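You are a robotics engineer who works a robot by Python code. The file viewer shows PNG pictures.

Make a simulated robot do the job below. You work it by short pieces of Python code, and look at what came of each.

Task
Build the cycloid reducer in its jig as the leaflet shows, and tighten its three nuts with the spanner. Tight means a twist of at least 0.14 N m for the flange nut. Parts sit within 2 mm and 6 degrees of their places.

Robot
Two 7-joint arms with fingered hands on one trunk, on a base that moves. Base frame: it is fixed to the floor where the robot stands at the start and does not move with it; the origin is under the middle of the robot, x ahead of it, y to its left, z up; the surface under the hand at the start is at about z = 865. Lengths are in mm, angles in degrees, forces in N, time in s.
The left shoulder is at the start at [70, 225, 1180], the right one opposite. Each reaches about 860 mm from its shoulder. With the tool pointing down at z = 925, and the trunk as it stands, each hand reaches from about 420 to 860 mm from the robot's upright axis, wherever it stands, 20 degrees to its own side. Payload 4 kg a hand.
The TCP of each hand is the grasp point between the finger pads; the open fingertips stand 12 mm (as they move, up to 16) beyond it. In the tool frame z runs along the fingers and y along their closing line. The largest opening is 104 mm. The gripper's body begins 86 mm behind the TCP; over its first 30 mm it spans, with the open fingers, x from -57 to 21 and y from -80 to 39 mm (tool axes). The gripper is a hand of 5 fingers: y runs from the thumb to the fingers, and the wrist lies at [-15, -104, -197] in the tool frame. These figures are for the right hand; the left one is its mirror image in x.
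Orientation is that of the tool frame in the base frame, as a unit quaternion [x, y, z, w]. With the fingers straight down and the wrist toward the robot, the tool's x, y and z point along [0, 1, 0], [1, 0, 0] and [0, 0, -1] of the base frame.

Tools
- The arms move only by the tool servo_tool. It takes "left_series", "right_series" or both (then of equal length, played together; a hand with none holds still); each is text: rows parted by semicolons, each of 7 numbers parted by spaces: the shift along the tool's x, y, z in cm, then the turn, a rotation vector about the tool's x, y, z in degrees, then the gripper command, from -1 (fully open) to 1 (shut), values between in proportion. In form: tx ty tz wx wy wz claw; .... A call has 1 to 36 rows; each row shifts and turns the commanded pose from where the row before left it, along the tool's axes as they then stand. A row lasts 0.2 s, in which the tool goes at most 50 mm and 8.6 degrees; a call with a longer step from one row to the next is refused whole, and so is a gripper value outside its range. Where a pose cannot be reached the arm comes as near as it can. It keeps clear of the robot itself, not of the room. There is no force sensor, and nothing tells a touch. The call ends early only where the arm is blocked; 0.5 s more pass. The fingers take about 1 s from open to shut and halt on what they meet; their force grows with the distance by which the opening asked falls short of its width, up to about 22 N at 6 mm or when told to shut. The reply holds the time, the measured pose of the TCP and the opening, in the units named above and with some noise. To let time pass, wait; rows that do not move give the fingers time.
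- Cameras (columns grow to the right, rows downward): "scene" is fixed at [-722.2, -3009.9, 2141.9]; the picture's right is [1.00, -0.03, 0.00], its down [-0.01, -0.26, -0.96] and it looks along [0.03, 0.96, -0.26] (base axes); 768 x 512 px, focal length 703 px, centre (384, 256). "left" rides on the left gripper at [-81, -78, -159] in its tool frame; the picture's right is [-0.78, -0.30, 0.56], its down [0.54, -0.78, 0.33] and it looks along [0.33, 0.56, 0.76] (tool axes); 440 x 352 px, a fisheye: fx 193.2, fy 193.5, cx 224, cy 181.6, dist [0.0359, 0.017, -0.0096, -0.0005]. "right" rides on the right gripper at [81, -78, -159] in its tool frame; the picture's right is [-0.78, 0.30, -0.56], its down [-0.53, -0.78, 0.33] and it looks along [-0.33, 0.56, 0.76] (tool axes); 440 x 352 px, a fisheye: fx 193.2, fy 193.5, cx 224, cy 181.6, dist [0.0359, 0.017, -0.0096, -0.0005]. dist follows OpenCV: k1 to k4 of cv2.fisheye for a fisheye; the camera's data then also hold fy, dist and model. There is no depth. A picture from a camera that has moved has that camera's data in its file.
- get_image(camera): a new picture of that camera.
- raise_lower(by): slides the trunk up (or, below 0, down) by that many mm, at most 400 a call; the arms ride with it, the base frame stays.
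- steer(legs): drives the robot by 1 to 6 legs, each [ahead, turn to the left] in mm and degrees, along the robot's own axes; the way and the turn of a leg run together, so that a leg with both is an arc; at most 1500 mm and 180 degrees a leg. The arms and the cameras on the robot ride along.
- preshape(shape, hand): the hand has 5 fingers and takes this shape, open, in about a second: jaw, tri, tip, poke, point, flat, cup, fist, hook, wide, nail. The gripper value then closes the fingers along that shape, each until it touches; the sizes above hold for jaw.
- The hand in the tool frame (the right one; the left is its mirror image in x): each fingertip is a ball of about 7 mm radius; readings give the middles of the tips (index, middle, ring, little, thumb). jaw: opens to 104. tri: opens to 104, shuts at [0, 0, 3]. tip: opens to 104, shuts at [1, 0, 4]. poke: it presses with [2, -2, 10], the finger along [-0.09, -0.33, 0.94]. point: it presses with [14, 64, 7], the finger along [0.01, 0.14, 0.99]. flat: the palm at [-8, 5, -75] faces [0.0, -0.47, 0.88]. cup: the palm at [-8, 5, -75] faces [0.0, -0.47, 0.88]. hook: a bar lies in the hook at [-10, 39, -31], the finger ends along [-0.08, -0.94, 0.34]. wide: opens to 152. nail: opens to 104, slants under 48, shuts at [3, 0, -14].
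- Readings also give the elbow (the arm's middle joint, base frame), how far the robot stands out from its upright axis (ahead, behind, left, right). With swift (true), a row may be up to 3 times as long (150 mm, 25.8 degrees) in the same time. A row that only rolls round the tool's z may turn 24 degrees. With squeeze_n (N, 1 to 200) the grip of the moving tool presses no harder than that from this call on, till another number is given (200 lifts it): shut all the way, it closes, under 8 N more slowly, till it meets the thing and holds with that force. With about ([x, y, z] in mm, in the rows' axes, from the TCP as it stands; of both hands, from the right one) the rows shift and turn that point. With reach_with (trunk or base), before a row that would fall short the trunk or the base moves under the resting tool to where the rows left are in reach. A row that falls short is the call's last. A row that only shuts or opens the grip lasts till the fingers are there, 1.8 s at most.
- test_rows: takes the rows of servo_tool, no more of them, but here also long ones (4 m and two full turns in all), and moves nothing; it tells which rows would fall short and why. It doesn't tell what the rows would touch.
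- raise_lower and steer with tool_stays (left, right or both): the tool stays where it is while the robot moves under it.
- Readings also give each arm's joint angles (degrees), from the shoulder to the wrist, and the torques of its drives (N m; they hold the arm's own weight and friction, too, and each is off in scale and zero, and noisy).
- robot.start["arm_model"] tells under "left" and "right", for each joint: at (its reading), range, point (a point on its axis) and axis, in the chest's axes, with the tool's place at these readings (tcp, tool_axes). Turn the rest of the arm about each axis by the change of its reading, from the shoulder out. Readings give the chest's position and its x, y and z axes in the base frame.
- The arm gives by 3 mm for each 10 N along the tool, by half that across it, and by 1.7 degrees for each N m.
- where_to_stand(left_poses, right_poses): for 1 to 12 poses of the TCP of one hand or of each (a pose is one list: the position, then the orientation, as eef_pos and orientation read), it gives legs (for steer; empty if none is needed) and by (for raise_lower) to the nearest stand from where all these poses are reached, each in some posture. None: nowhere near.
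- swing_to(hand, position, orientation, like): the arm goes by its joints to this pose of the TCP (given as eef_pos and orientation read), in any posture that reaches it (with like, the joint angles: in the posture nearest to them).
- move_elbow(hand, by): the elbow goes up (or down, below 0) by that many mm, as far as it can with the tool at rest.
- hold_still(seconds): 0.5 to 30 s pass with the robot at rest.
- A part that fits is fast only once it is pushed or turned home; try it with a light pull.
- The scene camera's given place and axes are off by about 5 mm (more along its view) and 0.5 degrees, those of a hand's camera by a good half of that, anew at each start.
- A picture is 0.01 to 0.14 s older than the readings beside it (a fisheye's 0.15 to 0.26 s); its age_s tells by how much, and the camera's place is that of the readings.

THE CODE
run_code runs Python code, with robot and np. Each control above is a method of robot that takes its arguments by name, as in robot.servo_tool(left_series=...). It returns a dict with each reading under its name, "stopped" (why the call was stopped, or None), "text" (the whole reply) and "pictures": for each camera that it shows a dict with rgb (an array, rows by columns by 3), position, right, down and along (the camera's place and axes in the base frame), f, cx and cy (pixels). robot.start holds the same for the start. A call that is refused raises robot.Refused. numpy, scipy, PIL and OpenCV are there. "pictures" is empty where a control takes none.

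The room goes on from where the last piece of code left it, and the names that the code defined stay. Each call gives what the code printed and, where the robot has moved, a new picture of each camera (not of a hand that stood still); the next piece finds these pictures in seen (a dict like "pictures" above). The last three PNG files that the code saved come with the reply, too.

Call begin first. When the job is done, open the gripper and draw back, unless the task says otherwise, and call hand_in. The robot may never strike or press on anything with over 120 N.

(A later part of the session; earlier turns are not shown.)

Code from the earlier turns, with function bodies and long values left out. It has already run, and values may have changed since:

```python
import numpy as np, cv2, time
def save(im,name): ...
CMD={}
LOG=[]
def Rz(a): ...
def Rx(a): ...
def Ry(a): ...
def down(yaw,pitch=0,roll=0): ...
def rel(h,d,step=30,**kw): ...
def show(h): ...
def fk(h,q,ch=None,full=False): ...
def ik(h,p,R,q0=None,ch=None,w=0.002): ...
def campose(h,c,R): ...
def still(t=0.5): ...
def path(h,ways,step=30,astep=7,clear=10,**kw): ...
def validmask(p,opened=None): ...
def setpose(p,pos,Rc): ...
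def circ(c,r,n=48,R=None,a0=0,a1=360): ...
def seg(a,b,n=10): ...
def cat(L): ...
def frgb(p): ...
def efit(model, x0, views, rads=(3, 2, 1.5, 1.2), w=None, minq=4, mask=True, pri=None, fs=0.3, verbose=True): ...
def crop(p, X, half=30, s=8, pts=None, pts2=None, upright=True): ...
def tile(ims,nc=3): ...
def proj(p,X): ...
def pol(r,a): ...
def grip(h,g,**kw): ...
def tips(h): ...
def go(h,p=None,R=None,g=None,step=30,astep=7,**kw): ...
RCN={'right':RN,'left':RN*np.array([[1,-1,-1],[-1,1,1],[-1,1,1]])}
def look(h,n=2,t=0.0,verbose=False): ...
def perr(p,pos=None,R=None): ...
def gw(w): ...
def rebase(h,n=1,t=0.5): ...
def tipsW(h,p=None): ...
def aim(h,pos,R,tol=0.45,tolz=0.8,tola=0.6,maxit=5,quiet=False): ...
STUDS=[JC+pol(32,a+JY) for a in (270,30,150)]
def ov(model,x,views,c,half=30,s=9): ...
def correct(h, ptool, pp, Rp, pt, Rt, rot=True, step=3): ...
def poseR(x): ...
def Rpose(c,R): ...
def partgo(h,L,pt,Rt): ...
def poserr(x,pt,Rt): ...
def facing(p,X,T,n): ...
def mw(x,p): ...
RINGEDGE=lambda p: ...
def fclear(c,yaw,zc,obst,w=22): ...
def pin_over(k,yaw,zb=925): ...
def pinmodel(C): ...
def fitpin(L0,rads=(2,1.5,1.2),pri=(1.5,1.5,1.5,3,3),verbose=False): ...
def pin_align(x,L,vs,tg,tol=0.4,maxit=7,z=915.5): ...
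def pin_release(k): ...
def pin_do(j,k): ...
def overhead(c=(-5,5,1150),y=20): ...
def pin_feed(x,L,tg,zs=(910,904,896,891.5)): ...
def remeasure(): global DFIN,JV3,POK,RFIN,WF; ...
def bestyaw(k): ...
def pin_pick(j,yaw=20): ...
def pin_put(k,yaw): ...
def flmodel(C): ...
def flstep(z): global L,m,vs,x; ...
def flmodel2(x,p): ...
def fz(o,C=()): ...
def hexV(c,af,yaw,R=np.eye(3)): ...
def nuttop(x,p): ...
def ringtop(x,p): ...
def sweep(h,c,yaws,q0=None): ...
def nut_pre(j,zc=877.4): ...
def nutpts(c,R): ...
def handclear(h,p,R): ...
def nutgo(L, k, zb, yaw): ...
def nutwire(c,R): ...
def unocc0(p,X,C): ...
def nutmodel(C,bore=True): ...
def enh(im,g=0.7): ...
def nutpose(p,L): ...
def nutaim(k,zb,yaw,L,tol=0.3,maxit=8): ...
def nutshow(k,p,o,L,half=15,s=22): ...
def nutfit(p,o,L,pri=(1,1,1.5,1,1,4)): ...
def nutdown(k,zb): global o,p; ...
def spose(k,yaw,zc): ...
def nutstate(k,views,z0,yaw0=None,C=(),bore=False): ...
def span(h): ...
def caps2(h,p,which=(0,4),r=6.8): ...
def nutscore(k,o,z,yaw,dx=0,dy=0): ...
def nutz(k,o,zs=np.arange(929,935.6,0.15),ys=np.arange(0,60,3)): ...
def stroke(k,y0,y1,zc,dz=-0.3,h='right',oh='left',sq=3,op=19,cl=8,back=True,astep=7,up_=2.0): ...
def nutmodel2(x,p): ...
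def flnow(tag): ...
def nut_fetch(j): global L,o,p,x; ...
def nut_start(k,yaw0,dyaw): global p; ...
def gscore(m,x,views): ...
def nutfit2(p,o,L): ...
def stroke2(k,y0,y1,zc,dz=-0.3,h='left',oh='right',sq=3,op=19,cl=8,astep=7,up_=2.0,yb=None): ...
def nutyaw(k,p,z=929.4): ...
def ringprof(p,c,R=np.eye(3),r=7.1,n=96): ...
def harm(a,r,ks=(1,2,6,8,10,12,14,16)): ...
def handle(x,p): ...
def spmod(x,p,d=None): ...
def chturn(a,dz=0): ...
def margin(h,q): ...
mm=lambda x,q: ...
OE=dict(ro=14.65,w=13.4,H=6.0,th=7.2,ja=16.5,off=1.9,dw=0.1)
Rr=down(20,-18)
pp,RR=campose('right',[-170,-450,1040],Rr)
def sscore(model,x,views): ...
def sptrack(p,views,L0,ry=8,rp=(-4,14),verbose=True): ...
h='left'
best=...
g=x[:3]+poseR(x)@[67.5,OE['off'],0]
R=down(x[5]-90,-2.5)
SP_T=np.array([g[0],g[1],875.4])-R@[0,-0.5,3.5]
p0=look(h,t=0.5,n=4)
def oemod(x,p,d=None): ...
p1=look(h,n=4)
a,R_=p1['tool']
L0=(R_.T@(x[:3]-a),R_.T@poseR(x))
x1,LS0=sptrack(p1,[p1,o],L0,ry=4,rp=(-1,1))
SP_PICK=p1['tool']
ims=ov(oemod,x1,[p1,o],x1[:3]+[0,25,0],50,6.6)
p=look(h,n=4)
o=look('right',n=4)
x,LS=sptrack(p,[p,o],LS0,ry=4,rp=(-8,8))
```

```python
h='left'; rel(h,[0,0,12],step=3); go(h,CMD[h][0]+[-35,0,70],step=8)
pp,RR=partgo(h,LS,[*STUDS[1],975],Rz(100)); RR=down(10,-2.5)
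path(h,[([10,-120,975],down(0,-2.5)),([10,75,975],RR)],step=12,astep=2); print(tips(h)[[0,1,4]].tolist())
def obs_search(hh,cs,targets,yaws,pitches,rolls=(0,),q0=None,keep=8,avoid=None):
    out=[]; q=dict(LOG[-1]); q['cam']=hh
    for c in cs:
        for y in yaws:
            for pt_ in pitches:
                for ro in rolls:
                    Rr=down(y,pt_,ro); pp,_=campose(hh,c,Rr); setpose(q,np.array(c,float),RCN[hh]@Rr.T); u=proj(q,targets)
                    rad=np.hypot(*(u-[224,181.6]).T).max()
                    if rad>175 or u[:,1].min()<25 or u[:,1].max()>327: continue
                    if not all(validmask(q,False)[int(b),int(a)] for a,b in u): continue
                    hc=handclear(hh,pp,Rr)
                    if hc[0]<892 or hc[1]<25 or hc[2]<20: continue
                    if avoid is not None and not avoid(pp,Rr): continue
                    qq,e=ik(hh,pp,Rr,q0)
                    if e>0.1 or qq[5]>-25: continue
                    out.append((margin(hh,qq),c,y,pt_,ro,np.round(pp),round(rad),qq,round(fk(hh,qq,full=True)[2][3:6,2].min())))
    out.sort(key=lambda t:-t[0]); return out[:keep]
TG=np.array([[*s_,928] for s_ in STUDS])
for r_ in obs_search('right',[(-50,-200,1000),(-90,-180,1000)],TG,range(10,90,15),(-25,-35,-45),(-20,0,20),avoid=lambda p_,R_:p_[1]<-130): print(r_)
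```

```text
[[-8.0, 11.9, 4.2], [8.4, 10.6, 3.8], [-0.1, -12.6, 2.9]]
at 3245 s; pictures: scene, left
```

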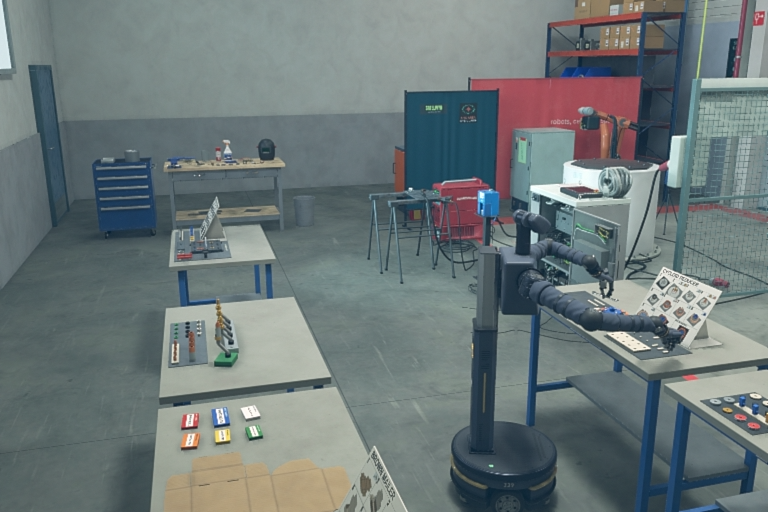

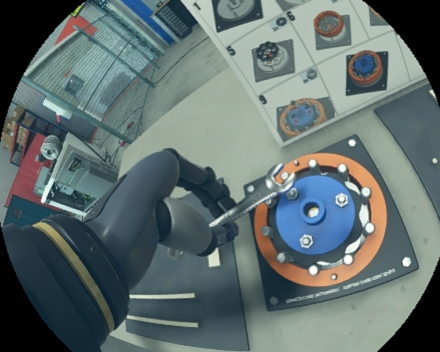

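```python
def obs_search(hh,cs,targets,yaws,pitches,rolls=(0,),q0=None,keep=10,avoid=None,ch=None):
    out=[]; q=dict(LOG[-1]); q['cam']=hh; why={}
    for c in cs:
        for y in yaws:
            for pt_ in pitches:
                for ro in rolls:
                    Rr=down(y,pt_,ro); pp,_=campose(hh,c,Rr); setpose(q,np.array(c,float),RCN[hh]@Rr.T); u=proj(q,targets)
                    rad=np.hypot(*(u-[224,181.6]).T).max(); w=None
                    if rad>180 or u[:,1].min()<25 or u[:,1].max()>327: w='fov'
                    elif not all(validmask(q,False)[int(b),int(a)] for a,b in u): w='mask'
                    else:
                        hc=handclear(hh,pp,Rr)
                        if hc[0]<892 or hc[1]<25 or hc[2]<20: w='clear'
                        elif avoid is not None and not avoid(pp,Rr): w='avoid'
                        else:
                            qq,e=ik(hh,pp,Rr,q0,ch)
                            if e>0.1: w='ik'
                    if w: why[w]=why.get(w,0)+1; continue
                    out.append((margin(hh,qq),c,y,pt_,ro,np.round(pp),round(rad),qq,round(fk(hh,qq,ch,full=True)[2][3:6,2].min())))
    print(why); out.sort(key=lambda t:-t[0]); return out[:keep]
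for r_ in obs_search('right',[(-50,-200,1000),(-100,-170,1000),(-140,-130,1005)],TG,range(0,90,15),(-20,-30,-45),(-20,0,20),keep=14): print(r_)
```

```text
{'fov': 79, 'clear': 45, 'mask': 23}
(43.0, (-140, -130, 1005), 60, -45, -20, array([ 44., -73., 974.]), 116, array([ 77.7,  19.9, -98.1,  85.2, 111.5,   8.3, -45.6]), 1035)
(42.0, (-140, -130, 1005), 45, -20, -20, array([  34., -141.,  917.]), 143, array([ 59.6,  18.9, -69.7,  90.4,  37. , -42.4,   6.1]), 1024)
(39.0, (-100, -170, 1000), 60, -30, -20, array([  77., -124.,  934.]), 151, array([ 63.1,  15.8, -70.2,  73.1,  84.1, -25.4, -42.2]), 1035)
(38.0, (-100, -170, 1000), 60, -20, -20, array([  70., -136.,  912.]), 152, array([ 66.4,  15.2, -73.8,  72.4,  76.8, -32.4, -34.9]), 1049)
(36.0, (-100, -170, 1000), 60, -45, -20, array([  84., -113.,  969.]), 163, array([ 52.6,  12.5, -54.3,  73.2,  96.3, -23.9, -62.7]), 991)
(34.0, (-100, -170, 1000), 45, -45, 0, array([  76., -109.,  943.]), 152, array([ 50.5,  11.2, -52.7,  70.2,  98. , -26.6, -54. ]), 980)
(32.0, (-100, -170, 1000), 30, -45, 20, array([ 67., -99., 930.]), 143, array([ 46.3,   8.8, -48. ,  68. , 101.7, -28.9, -49.7]), 958)
(32.0, (-140, -130, 1005), 75, -45, -20, array([ 23., -27., 974.]), 84, array([ 50.7,   8.9, -55.5,  78.2, 101. , -32.2, -68.1]), 980)
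(28.0, (-100, -170, 1000), 75, -45, -20, array([ 63., -67., 969.]), 117, array([ 51.9,   5.2, -47.2,  65.3, 106.5, -41.8, -80.1]), 986)
(24.0, (-50, -200, 1000), 75, -30, -20, array([ 109., -110.,  934.]), 154, array([ 63.9,   0.9, -53.6,  44.1, 106. , -48.8, -84.9]), 1036)
(22.0, (-140, -130, 1005), 30, -45, 0, array([  46., -116.,  948.]), 147, array([  84. ,   21.1, -111.5,   89.9,  141.5,   26.4,  -51.4]), 1013)
(21.0, (-50, -200, 1000), 75, -45, -20, array([113., -97., 969.]), 164, array([ 59.2,  -1.6, -41.2,  43.1, 112.5, -50.8, -93.5]), 1014)
(20.0, (-50, -200, 1000), 60, -45, 0, array([104., -95., 943.]), 154, array([ 59.4,  -2.9, -41.3,  37.6, 113.2, -53.1, -83.8]), 1008)
(20.0, (-140, -130, 1005), 45, -45, -20, array([  52., -122.,  974.]), 160, array([  87.5,   21.1, -112.3,   92.1,  144.1,   28.9,  -65.4]), 1035)
at 3245 s; pictures: none, as the robot has not moved
```

```python
OBS_R3=campose('right',(-100,-170,1000),down(60,-20,-20))
path('right',[([-40,-450,990],None),([10,-250,1000],down(45,-20,-10)),(OBS_R3[0]+[-10,-20,50],OBS_R3[1]),(OBS_R3[0],OBS_R3[1],None,12)]); show('right')
h='left'; LS=(LS[0],down(-4.1,-2.5).T@Rz(87.0))
def headpose(k,phi,back,z,tilt=0):
    # head centre 'back' mm before the nut along the jaw direction
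    jd=phi+180+OE['ja']; return np.r_[np.array(STUDS[k])-pol(back,jd),z],Rz(phi)@Ry(-tilt)
pt,Rt=headpose(2,102,12,950); pp,RR=partgo(h,LS,pt,Rt)
path(h,[(pp+[0,0,22],RR),(pp,RR,None,5)],step=10,astep=2)
p=rebase(h,n=6); o=look('right',n=6,verbose=True); print(tips(h)[[0,1,4]].tolist())
x,L2=sptrack(p,[p,o],LS,ry=4,rp=(-6,6)); print(np.round(L2[0],2))
save(tile([crop(v,x[:3]+[0,8,-5],30,11) for v in (p,o)]+ov(oemod,x,[p,o],x[:3]+[0,8,-5],30,11),2),'a.png')
```

```text
right pos [  71.  -133.4  911. ] err [ 0.55  2.28 -1.31] [-0.21  0.25 -0.04] open 0.1 q [76.7, 16.2, -91.1, 72.3, 87.2, -22.1, -31.0] t 3249.4
loc 1462 pts 34 edges 209 med 0.20 in 0.89 d [ 0.06  0.03  0.69 -0.05 -0.06  0.03] sd [0.08 0.1  0.12]
[[-9.3, 12.1, 4.4], [9.3, 12.2, 3.8], [0.4, -13.4, 3.2]]
  14.53 yaw 0.2 droop 2.1 -> 14.92 [-37.28  18.61 946.02   3.5    0.32 103.59]
  14.33 yaw 0.8 droop 1.2 -> 15.30 [-37.73  18.26 947.3    0.8    3.53 102.72]
  14.24 yaw -1.0 droop 3.0 -> 14.95 [-37.19  18.61 945.94   3.9    0.31 103.94]
  14.19 yaw -0.4 droop 2.1 -> 15.40 [-37.66  18.44 947.23   0.93   3.61 102.93]
[-68.59   3.91   1.51]
at 3253 s; pictures: scene, right, left, a.png
```

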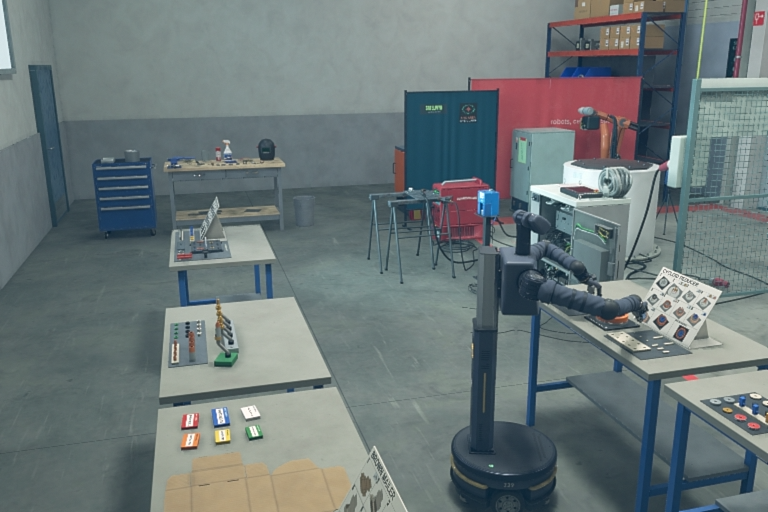

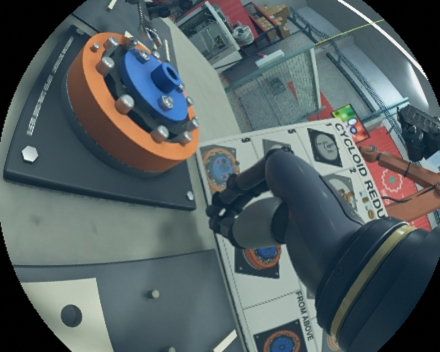

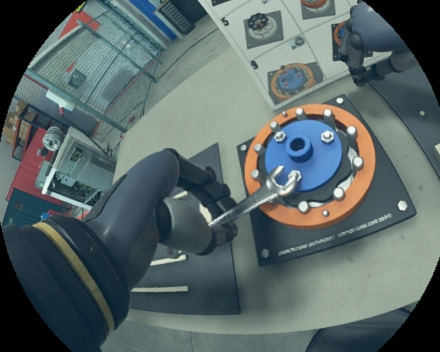

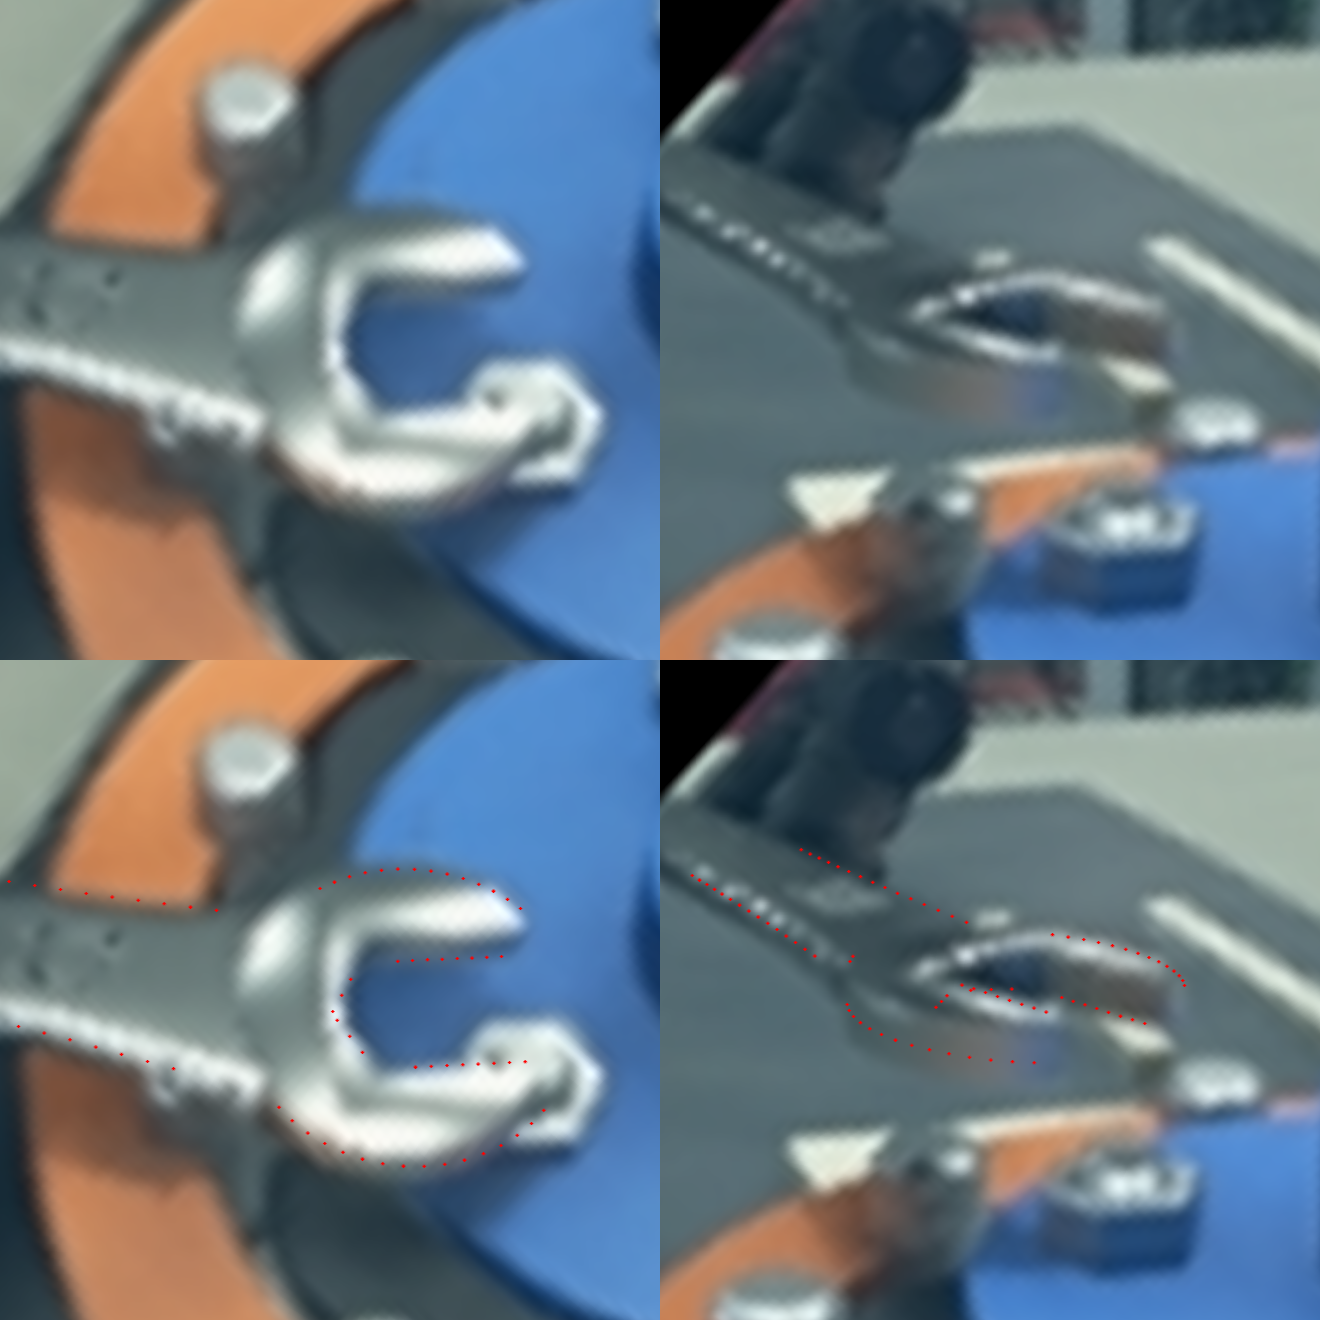

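```python
OE['ins']=0.8
def spfit(views,L0,pri=(1.5,1.5,1.5,.7,.7,1.0),rads=(1.5,1.2,1.0),offs=((0,0),(1,0),(-1,0),(0,1),(0,-1))):
    a,R=views[0]['tool']; best=None
    for dy,dz in offs:
        x=efit(oemod,Rpose(a+R@(L0[0]+[0,dy,dz]),R@L0[1]),views,rads=rads,mask=False,pri=pri,minq=3,verbose=False); s_=sscore(oemod,x,views)
        if best is None or s_>best[0]: best=(s_,x)
    x=best[1]; return x,(R.T@(x[:3]-a),R.T@poseR(x))
a,R_=p['tool']; x0=np.array([-37.6,18.4,946.5,2.0,0.5,103.0]); x,LS=spfit([p,o],(R_.T@(x0[:3]-a),R_.T@poseR(x0)),pri=(1.5,1.5,1.5,.3,.3,1)); print(np.round(x,2),np.round(LS[0],2))
ims=ov(oemod,x,[p,o],x[:3]+[0,8,-5],30,11)
PHI=101.0
pt,Rt=headpose(2,PHI,21,936,3); pp,RR=partgo(h,LS,pt,Rt); go(h,pp,RR,step=3,astep=1)
p=rebase(h,n=4); o=look('right',n=4); x,LS=spfit([p,o],LS); print(np.round(x,2),np.round(LS[0],2),*poserr(x,pt,Rt),np.round(tipsW(h,p)[[0,1,4]],1))
save(tile(ims+ov(oemod,x,[p,o],x[:3]+[3,-3,-4],30,11),2),'a.png')
```

```text
[-37.52  18.28 946.58   2.11   0.72 102.91] [-68.76   3.98   2.17]
[-42.07  26.55 935.7    3.19   1.55 101.6 ] [-68.66   4.31   2.57] [-0.512 -0.17  -0.301] [0.26  0.948 0.628] [[-44.   86.4 935.1]
 [-46.9 104.8 935.9]
 [-70.7  91.8 935.2]]
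at 3254 s; pictures: scene, left, a.png
```

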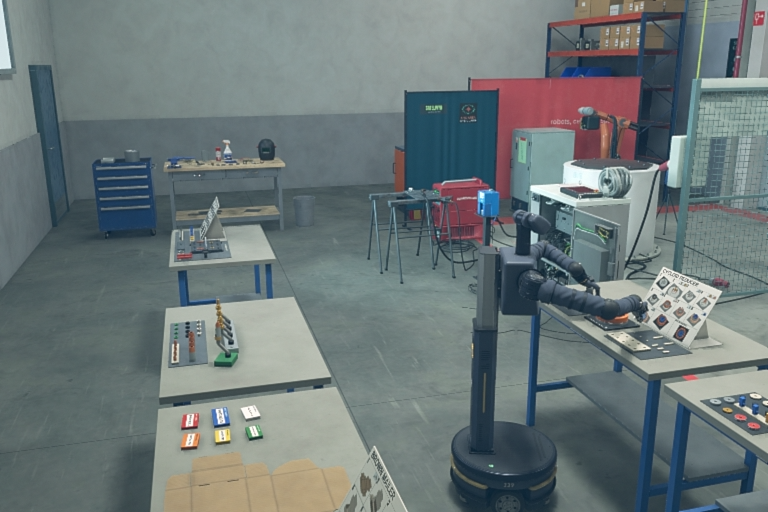

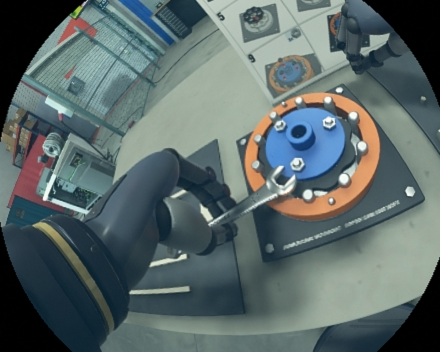

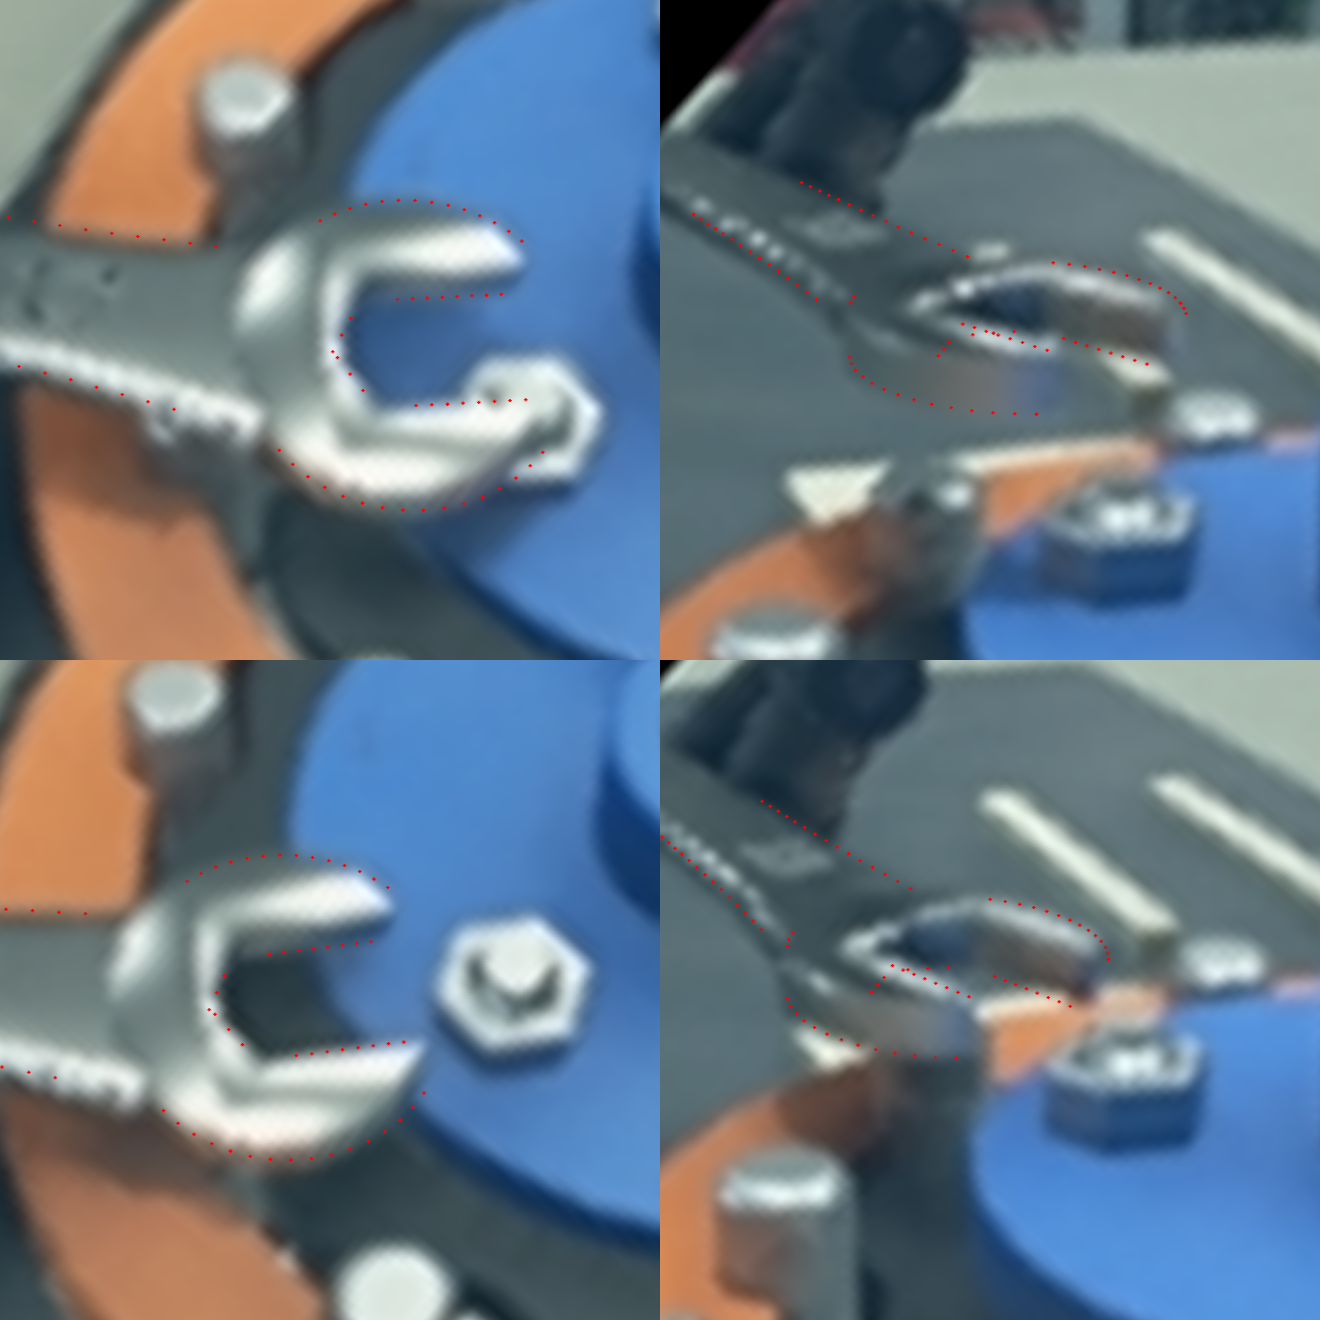

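```python
def spstep(k,back,z=931.0,tilt=3,step=1.5,rot=None,lat=0):
    global p,o,x,LS
    pt,Rt=headpose(k,PHI,back,z,tilt); jd=PHI+180+OE['ja']; pt[:2]+=pol(lat,jd+90); e,a=poserr(x,pt,Rt)
    if rot is None: rot=abs(a[2])>1.3
    correct(h,p['tool'],x[:3],poseR(x),pt,Rz(-a[2])@poseR(x),rot=rot,step=step)
    return splook(k)
def splook(k,n=3):
    global p,o,x,LS
    p=look(h,n=n,t=0.5); CMD[h]=p['tool']; o=look('right',n=n); x,LS=spfit([p,o],LS); jd=x[5]+180+OE['ja']; d=x[:2]-STUDS[k]
    back=-d@pol(1,jd); lat=d@pol(1,jd+90)
    print('back %.1f lat %.2f z %.1f tilt %s phi %.1f L %s'%(back,lat,x[2],np.round(x[3:5],1),x[5]%360,np.round(LS[0],1)),tips(h)[[0,1,4]].tolist()); return back,lat
def spims(k,half=25,s=13): return ov(oemod,x,[p,o],np.r_[np.array(STUDS[k])*0.6+x[:2]*0.4,928],half,s)
spstep(2,20.5); 
for i in range(3):
    b,l=spstep(2,18.5-i*0.0)
    if abs(l)<0.45 and abs(x[2]-931)<0.8: break
ims=spims(2); save(tile(ims,2),'a.png')
```

```text
back 20.6 lat 1.47 z 931.7 tilt [3.9 2.1] phi 102.6 L [-68.9   4.9   2.6] [[-7.8, 11.6, 3.9], [9.3, 12.2, 3.8], [-0.6, -13.6, 2.8]]
back 18.7 lat -0.81 z 930.3 tilt [4.3 2. ] phi 101.4 L [-69.3   5.    2.2] [[-7.8, 11.6, 3.9], [9.3, 12.2, 3.8], [-0.6, -13.6, 2.8]]
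back 20.1 lat 0.50 z 928.5 tilt [3.4 2.2] phi 102.0 L [-67.8   4.4   3.7] [[-7.7, 10.7, 3.7], [8.2, 10.9, 3.9], [2.5, -13.0, 2.6]]
back 17.5 lat 0.20 z 933.7 tilt [3.4 3.4] phi 100.8 L [-68.4   3.9   1.3] [[-8.8, 12.6, 3.5], [9.0, 10.9, 4.9], [1.8, -13.3, 4.1]]
at 3260 s; pictures: scene, left, a.png
```

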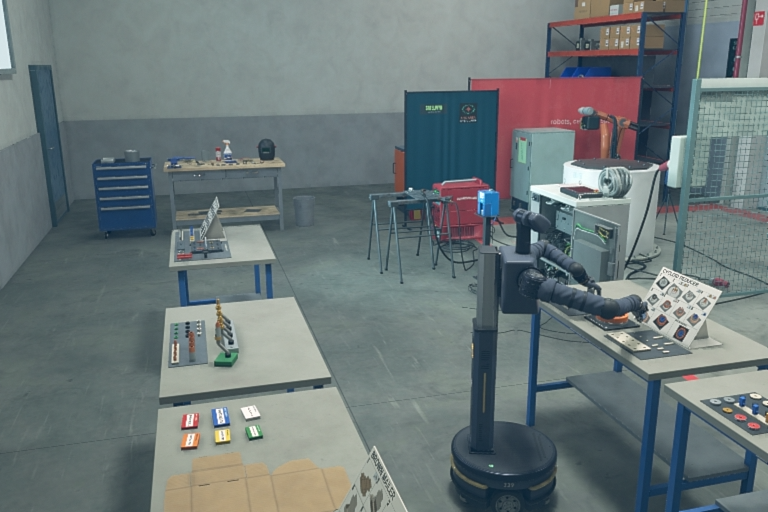

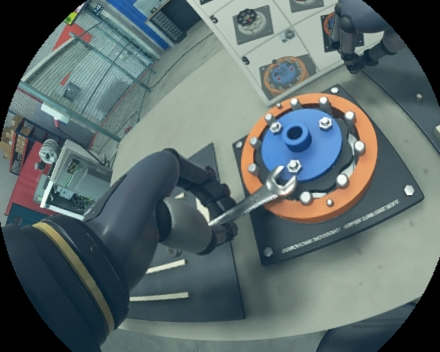

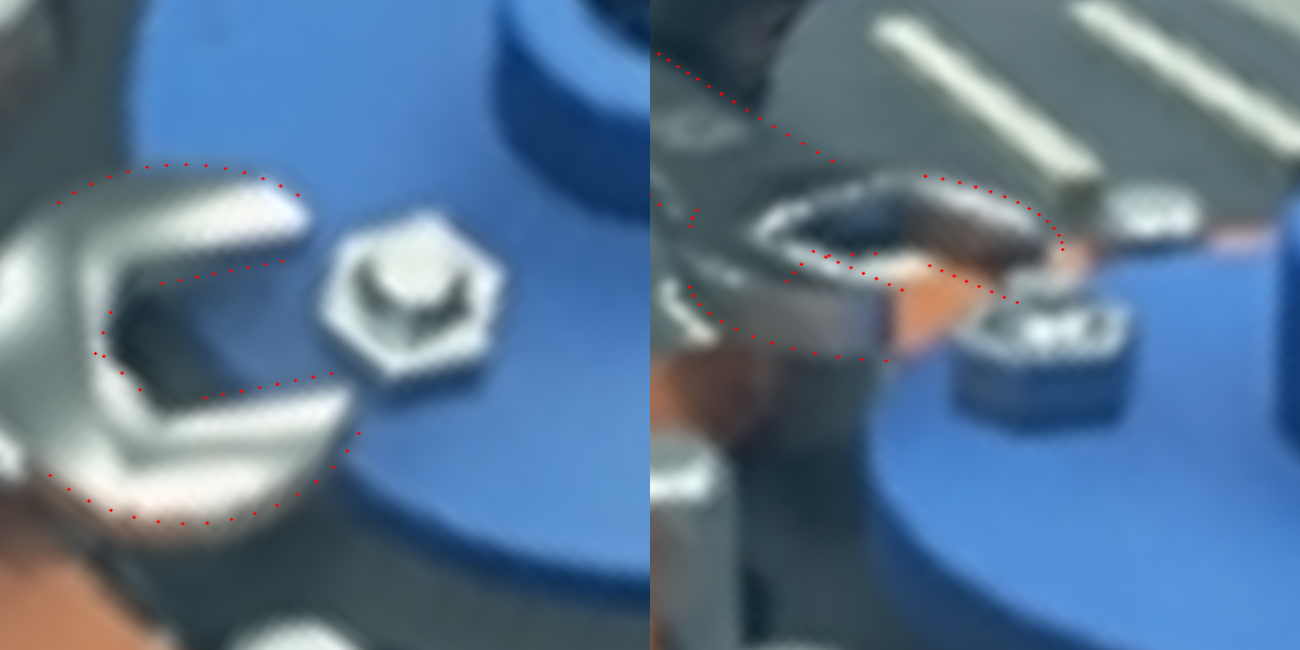

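```python
def oemod(x,p,d=None):
    d=d or OE; R=poseR(x); t=np.array(x[:3]); n=R[:,2]; W=lambda a:np.asarray(a,float)@R.T+t
    J=R@Rz(180+d['ja']); Wj=lambda a:np.asarray(a,float)@J.T+t
    v=R.T@(p['position']-t); el=np.degrees(np.arcsin(v[2]/np.linalg.norm(v)))
    X,T=cat([circ(t,d['ro'],10,J,a0=38,a1=122),circ(t,d['ro'],12,J,a0=215,a1=322)]); f=facing(p,X,T,n)
    L_=[(X-n*np.where(f,d['H']-0.7,1.0)[:,None],T)]; U=[np.ones(22,bool)]; Wt=[np.zeros((22,3))]
    w=d['w']/2+0.1; z=-0.6
    L_+=[seg(Wj([-2,w,z]),Wj([11,w,z]),14),seg(Wj([11,-w,z]),Wj([-2,-w,z]),14),seg(Wj([-d['th'],0.7,z]),Wj([-d['th']+2.9,5.8,z]),5),seg(Wj([-d['th']+2.9,-5.8,z]),Wj([-d['th'],-0.7,z]),5)]
    U.append(np.ones(38,bool)); Wt.append(np.tile([.5,.35,.15],(38,1)))
    ys=[18,30,42,52]; ws=np.array([16.2,14.2,13.0,12.3])+d['dw']
    for sg in (1,-1):
        zz=-2.0 if v[1]*sg<0 else -4.2
        for i in range(3):
            L_.append(seg(W([ys[i],d['off']+sg*ws[i]/2,zz]),W([ys[i+1],d['off']+sg*ws[i+1]/2,zz]),4)); U.append(np.ones(4,bool)); Wt.append(np.zeros((4,3)))
    return (*cat(L_),np.vstack(Wt),np.concatenate(U))
def sscore(model,x,views):
    tot=0
    for v in views:
        X,T,W,U=model(x,v); X,T,W=X[U],T[U],W[U]; u=proj(v,X); t=proj(v,X+0.05*T)-u; t/=np.maximum(np.linalg.norm(t,axis=1,keepdims=True),1e-9); n=np.stack([-t[:,1],t[:,0]],1)
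        f=lambda m_:cv2.remap(frgb(v),m_[None,:,0].astype(np.float32),m_[None,:,1].astype(np.float32),cv2.INTER_LINEAR)[0]
        d=f(u+0.7*n)-f(u-0.7*n); G=np.where(abs(W).sum(1)==0,np.linalg.norm(d,axis=1)/1.73,-np.sum(d*W,1)); tot+=np.mean(np.sign(G)*np.sqrt(abs(G)))
    return tot
pairs=[(LOG[i],LOG[i+1]) for i in range(1461,len(LOG)-1) if LOG[i]['cam']=='left' and LOG[i+1]['cam']=='right']
Lq=(np.array([-68.7,4.0,2.3]),LS[1]); x0=np.array([-37.6,18.4,946.5,2.0,0.5,103.0]); a,R_=pairs[0][0]['tool']; Lq=(Lq[0],R_.T@poseR(x0)); ims=[]
for p_,o_ in pairs:
    xq,L_=spfit([p_,o_],Lq,offs=((0,0),(1.5,0),(-1.5,0),(0,1.5),(0,-1.5))); print(np.round(xq,1),np.round(L_[0],1),'tcp z %.1f'%p_['tool'][0][2],'%.2f'%sscore(oemod,xq,[p_,o_])); ims+=ov(oemod,xq,[p_,o_],xq[:3]+[2,-2,-3],22,7.5)
save(tile(ims,4),'a.png')
```

```text
[-37.6  18.1 946.8   1.7   1.1 102.7] [-69.    3.9   1.9] tcp z 948.4 12.61
[-42.5  26.  936.4   2.5   0.  101. ] [-69.2   3.9   1.8] tcp z 939.0 13.30
[-40.5  27.  931.4   0.8  -0.9 100.9] [-68.7   5.1   2.9] tcp z 934.9 13.14
[-41.5  24.3 930.4   1.6  -0.6  99.8] [-69.2   4.8   2.1] tcp z 933.1 13.17
[-45.3  24.3 930.2   3.    0.1  97.7] [-68.9   0.    1.8] tcp z 932.9 11.01
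[-40.9  22.4 935.    2.9  -0.7  99.1] [-69.5   2.6  -0. ] tcp z 935.7 11.97
at 3260 s; pictures: a.png
```

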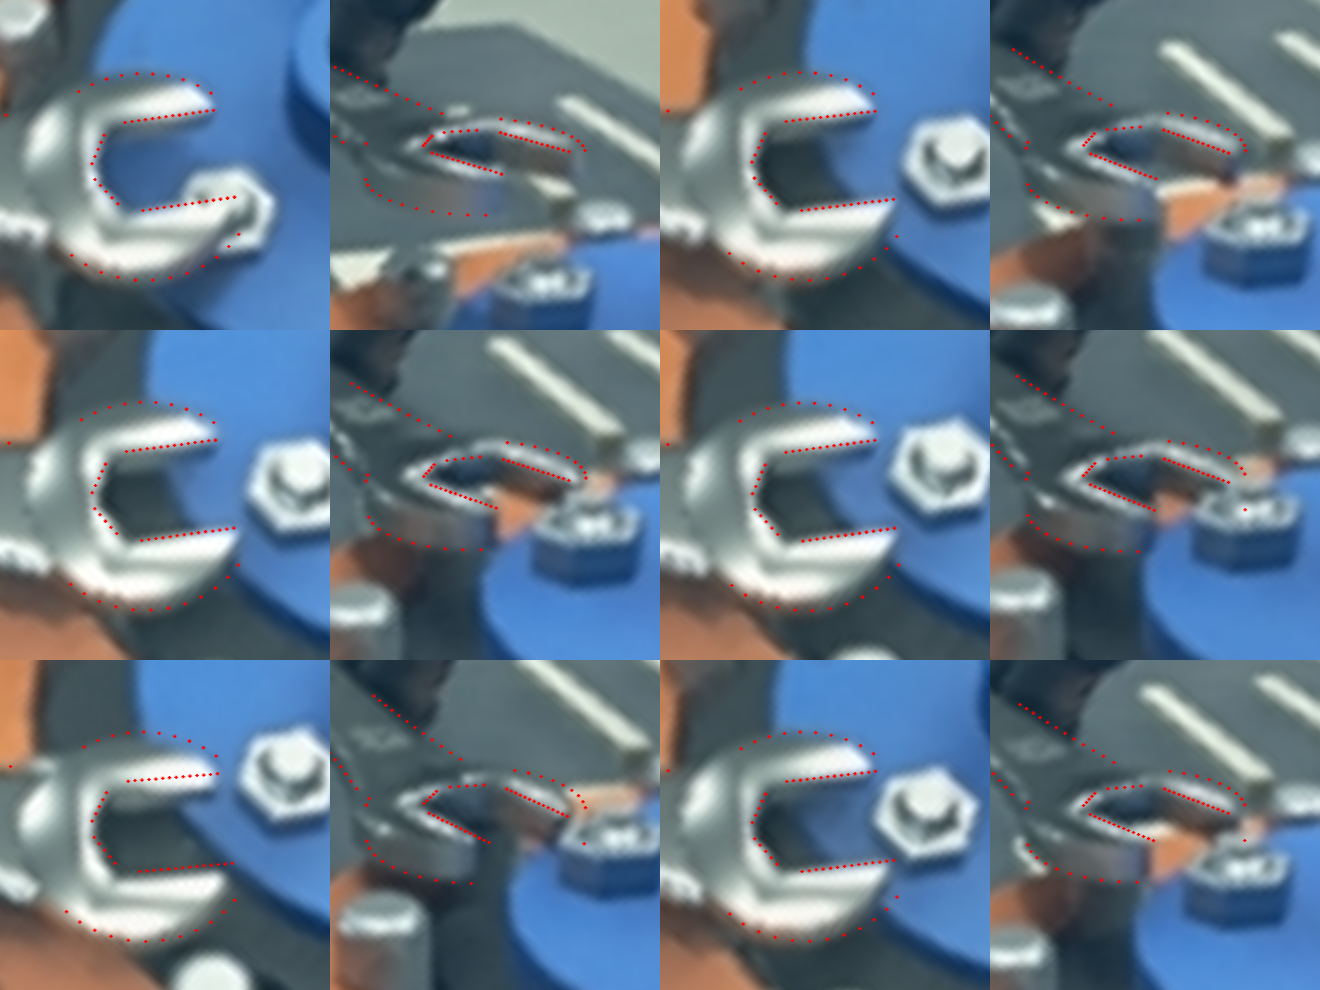

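```python
rel(h,[-1,2,5],step=2)
def sptrk(n=2,wide=False):
    global p,o,x,LS
    p=look(h,n=n); o=look('right',n=n)
    offs=[(dy,dz) for dy in ((-4,-2,0,2,4) if wide else (-1.5,0,1.5)) for dz in ((-2,0,2) if wide else (0,))]+([] if wide else [(0,1.5),(0,-1.5)])
    x,LS=spfit([p,o],LS,offs=offs,pri=(1.5,1.5,1.5,.7,.5,1.5)); return sscore(oemod,x,[p,o])
LS=(np.array([-69.3,2.5,0.5]),Lq[1]); still()
for sq in (6,4):
    grip(h,1,squeeze_n=sq)
    for i in range(4):
        still(1.5) if i%2 else path(h,[(CMD[h][0]+[0,0,2.5],None),(CMD[h][0],None),(None,None),(None,None)],step=2.5)
        s_=sptrk(); print(sq,np.round(x,1),np.round(LS[0],1),'%.1f'%s_,tips(h)[[0,1,4]].tolist())
save(tile(ov(oemod,x,[p,o],x[:3]+[2,-2,-3],25,13),2),'a.png')
```

```text
6 [-41.6  23.5 939.7   2.9  -0.1  98.9] [-69.1   2.9   1.2] 12.8 [[-7.9, 11.6, 4.2], [9.0, 10.9, 4.9], [1.8, -13.3, 4.1]]
6 [-42.7  23.  938.8   3.   -0.4  97.7] [-69.5   1.7   1.8] 12.7 [[-7.9, 11.6, 4.2], [9.0, 10.9, 4.9], [1.8, -13.3, 4.1]]
6 [-43.1  23.4 938.6   2.9  -0.7  97.7] [-69.6   1.6   1.7] 12.5 [[-7.9, 11.6, 4.2], [9.0, 10.9, 4.9], [1.8, -13.3, 4.1]]
6 [-42.7  23.4 940.    1.   -0.8  98. ] [-69.4   2.1   0.3] 13.2 [[-8.3, 11.4, 4.1], [7.8, 11.9, 4.3], [0.5, -12.6, 3.2]]
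4 [-42.5  22.7 939.6  -0.2  -0.9  97.8] [-69.6   2.6   0.7] 13.5 [[-9.1, 11.4, 3.4], [7.7, 10.7, 5.0], [0.5, -12.6, 3.2]]
4 [-42.2  23.3 939.7  -0.9  -0.8  97.3] [-69.5   2.5   0.6] 13.9 [[-9.1, 11.4, 3.4], [7.7, 10.7, 5.0], [0.5, -12.6, 3.2]]
4 [-40.9  23.1 939.1  -1.2  -1.   97.7] [-69.1   4.    2.3] 13.5 [[-9.1, 11.4, 3.4], [9.2, 10.6, 4.7], [-0.1, -13.8, 3.2]]
4 [-41.   23.  939.2  -1.5  -1.2  97.5] [-69.3   3.9   2.1] 13.4 [[-9.1, 11.4, 3.4], [9.2, 10.6, 4.7], [-0.1, -13.8, 3.2]]
at 3272 s; pictures: scene, left, a.png
```

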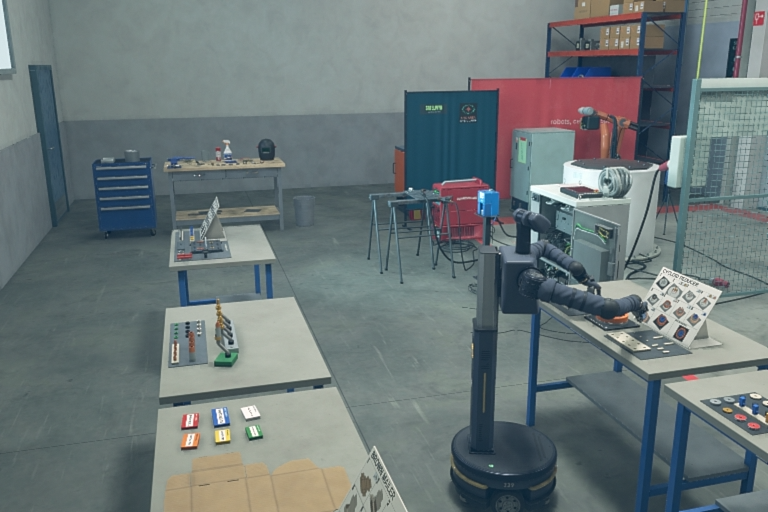

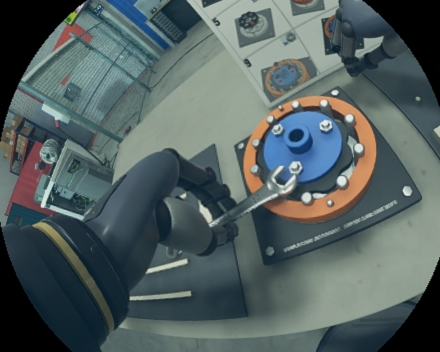

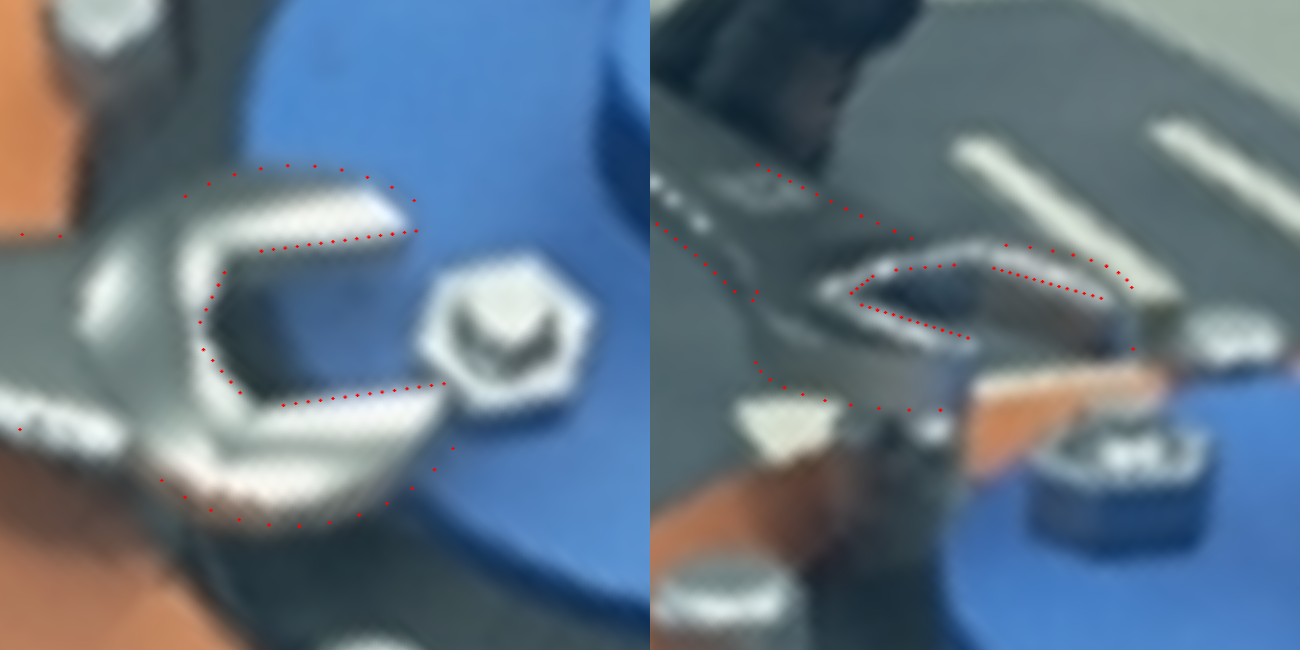

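```python
GP=np.array([0,-0.7,3.9]); OE['ja']=15.5
def sp_pose(v,tool):
    # v: head top centre in tool frame (3), roll about the handle (deg), extra yaw
    a,R=tool; c=a+R@v[:3]; g=a+R@GP; d=g-(c-[0,0,3.0]); Ld=np.linalg.norm(d[:2])
    phi=np.degrees(np.arctan2(d[1],d[0])-np.arcsin(OE['off']/Ld))+v[4]; tl=np.degrees(np.arctan2(d[2],Ld))
    return Rpose(c,Rz(phi)@Ry(-tl)@Rx(v[3]))
def sptrk(n=3,wide=False,t=0.5,oh='right'):
    global p,o,x,SV_,LS
    p=look(h,n=n,t=t); vs_=[p]
    if oh: o=look(oh,n=n); vs_.append(o)
    mm=lambda v,q:oemod(sp_pose(v,p['tool']),q); out=[]
    for dx in (-3,-1.5,0,1.5,3):
        for dy in np.arange(-6,6.1,1.0) if wide else np.arange(-3,3.1,1.0):
            for dz in np.arange(-4,4.1,1.0) if wide else (-2,-1,0,1,2):
                v=SV_+[dx,dy,dz,0,0]; out.append((sscore(mm,v,vs_),v))
    out.sort(key=lambda t:-t[0]); best=None
    for _,v in out[:2]:
        v=v.copy(); v[3]*=0.7; v[4]=0
        v=efit(mm,v,vs_,rads=(1.3,1.0),mask=False,pri=(1.5,1.5,1.5,.7,.3),minq=3,verbose=False); s_=sscore(mm,v,vs_)
        if best is None or s_>best[0]: best=(s_,v)
    SV_=best[1]; x=sp_pose(SV_,p['tool']); a,R=p['tool']; LS=(SV_[:3],R.T@poseR(x)); return best[0]
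def splook(k,n=3,wide=False,base=True):
    s_=sptrk(n,wide); jd=x[5]+180+OE['ja']; d=x[:2]-STUDS[k]; back=-d@pol(1,jd); lat=d@pol(1,jd+90)
    if base: CMD[h]=p['tool']
    print('back %.1f lat %.2f z %.1f tilt %s phi %.1f v %s s %.1f'%(back,lat,x[2],np.round(x[3:5],1),x[5]%360,np.round(SV_,1),s_),'span %.1f'%span(h)); return back,lat
grip(h,1,squeeze_n=5); SV_=np.array([-69.3,3.9,2.1,0,0]); splook(2)
PHI=102.0
b,l=spstep(2,20,z=934,rot=True); b,l=spstep(2,18.5,z=931.3)
ims=spims(2)
if abs(l)<1.5 and abs(x[2]-931.2)<1.2: b,l=spstep(2,15,z=931.3,rot=False); ims+=spims(2)
save(tile(ims,2),'a.png')
```

```text
back 17.6 lat -3.74 z 938.9 tilt [ 1.8 -0.4] phi 98.3 v [-69.3   2.5   2.3  -0.6  -0.2] s 13.2 span 25.9
back 20.8 lat -0.28 z 933.1 tilt [ 2.1 -0.5] phi 101.9 v [-69.3   2.5   2.6  -1.   -0.2] s 12.8 span 25.9
back 19.2 lat 0.35 z 931.3 tilt [ 2.2 -0.6] phi 101.8 v [-69.3   2.5   2.6  -1.   -0.3] s 13.0 span 25.9
back 14.6 lat 0.06 z 931.0 tilt [ 2.  -0.9] phi 101.7 v [-69.5   2.3   2.3  -1.3  -0.2] s 12.2 span 25.9
at 3278 s; pictures: scene, left, a.png
```

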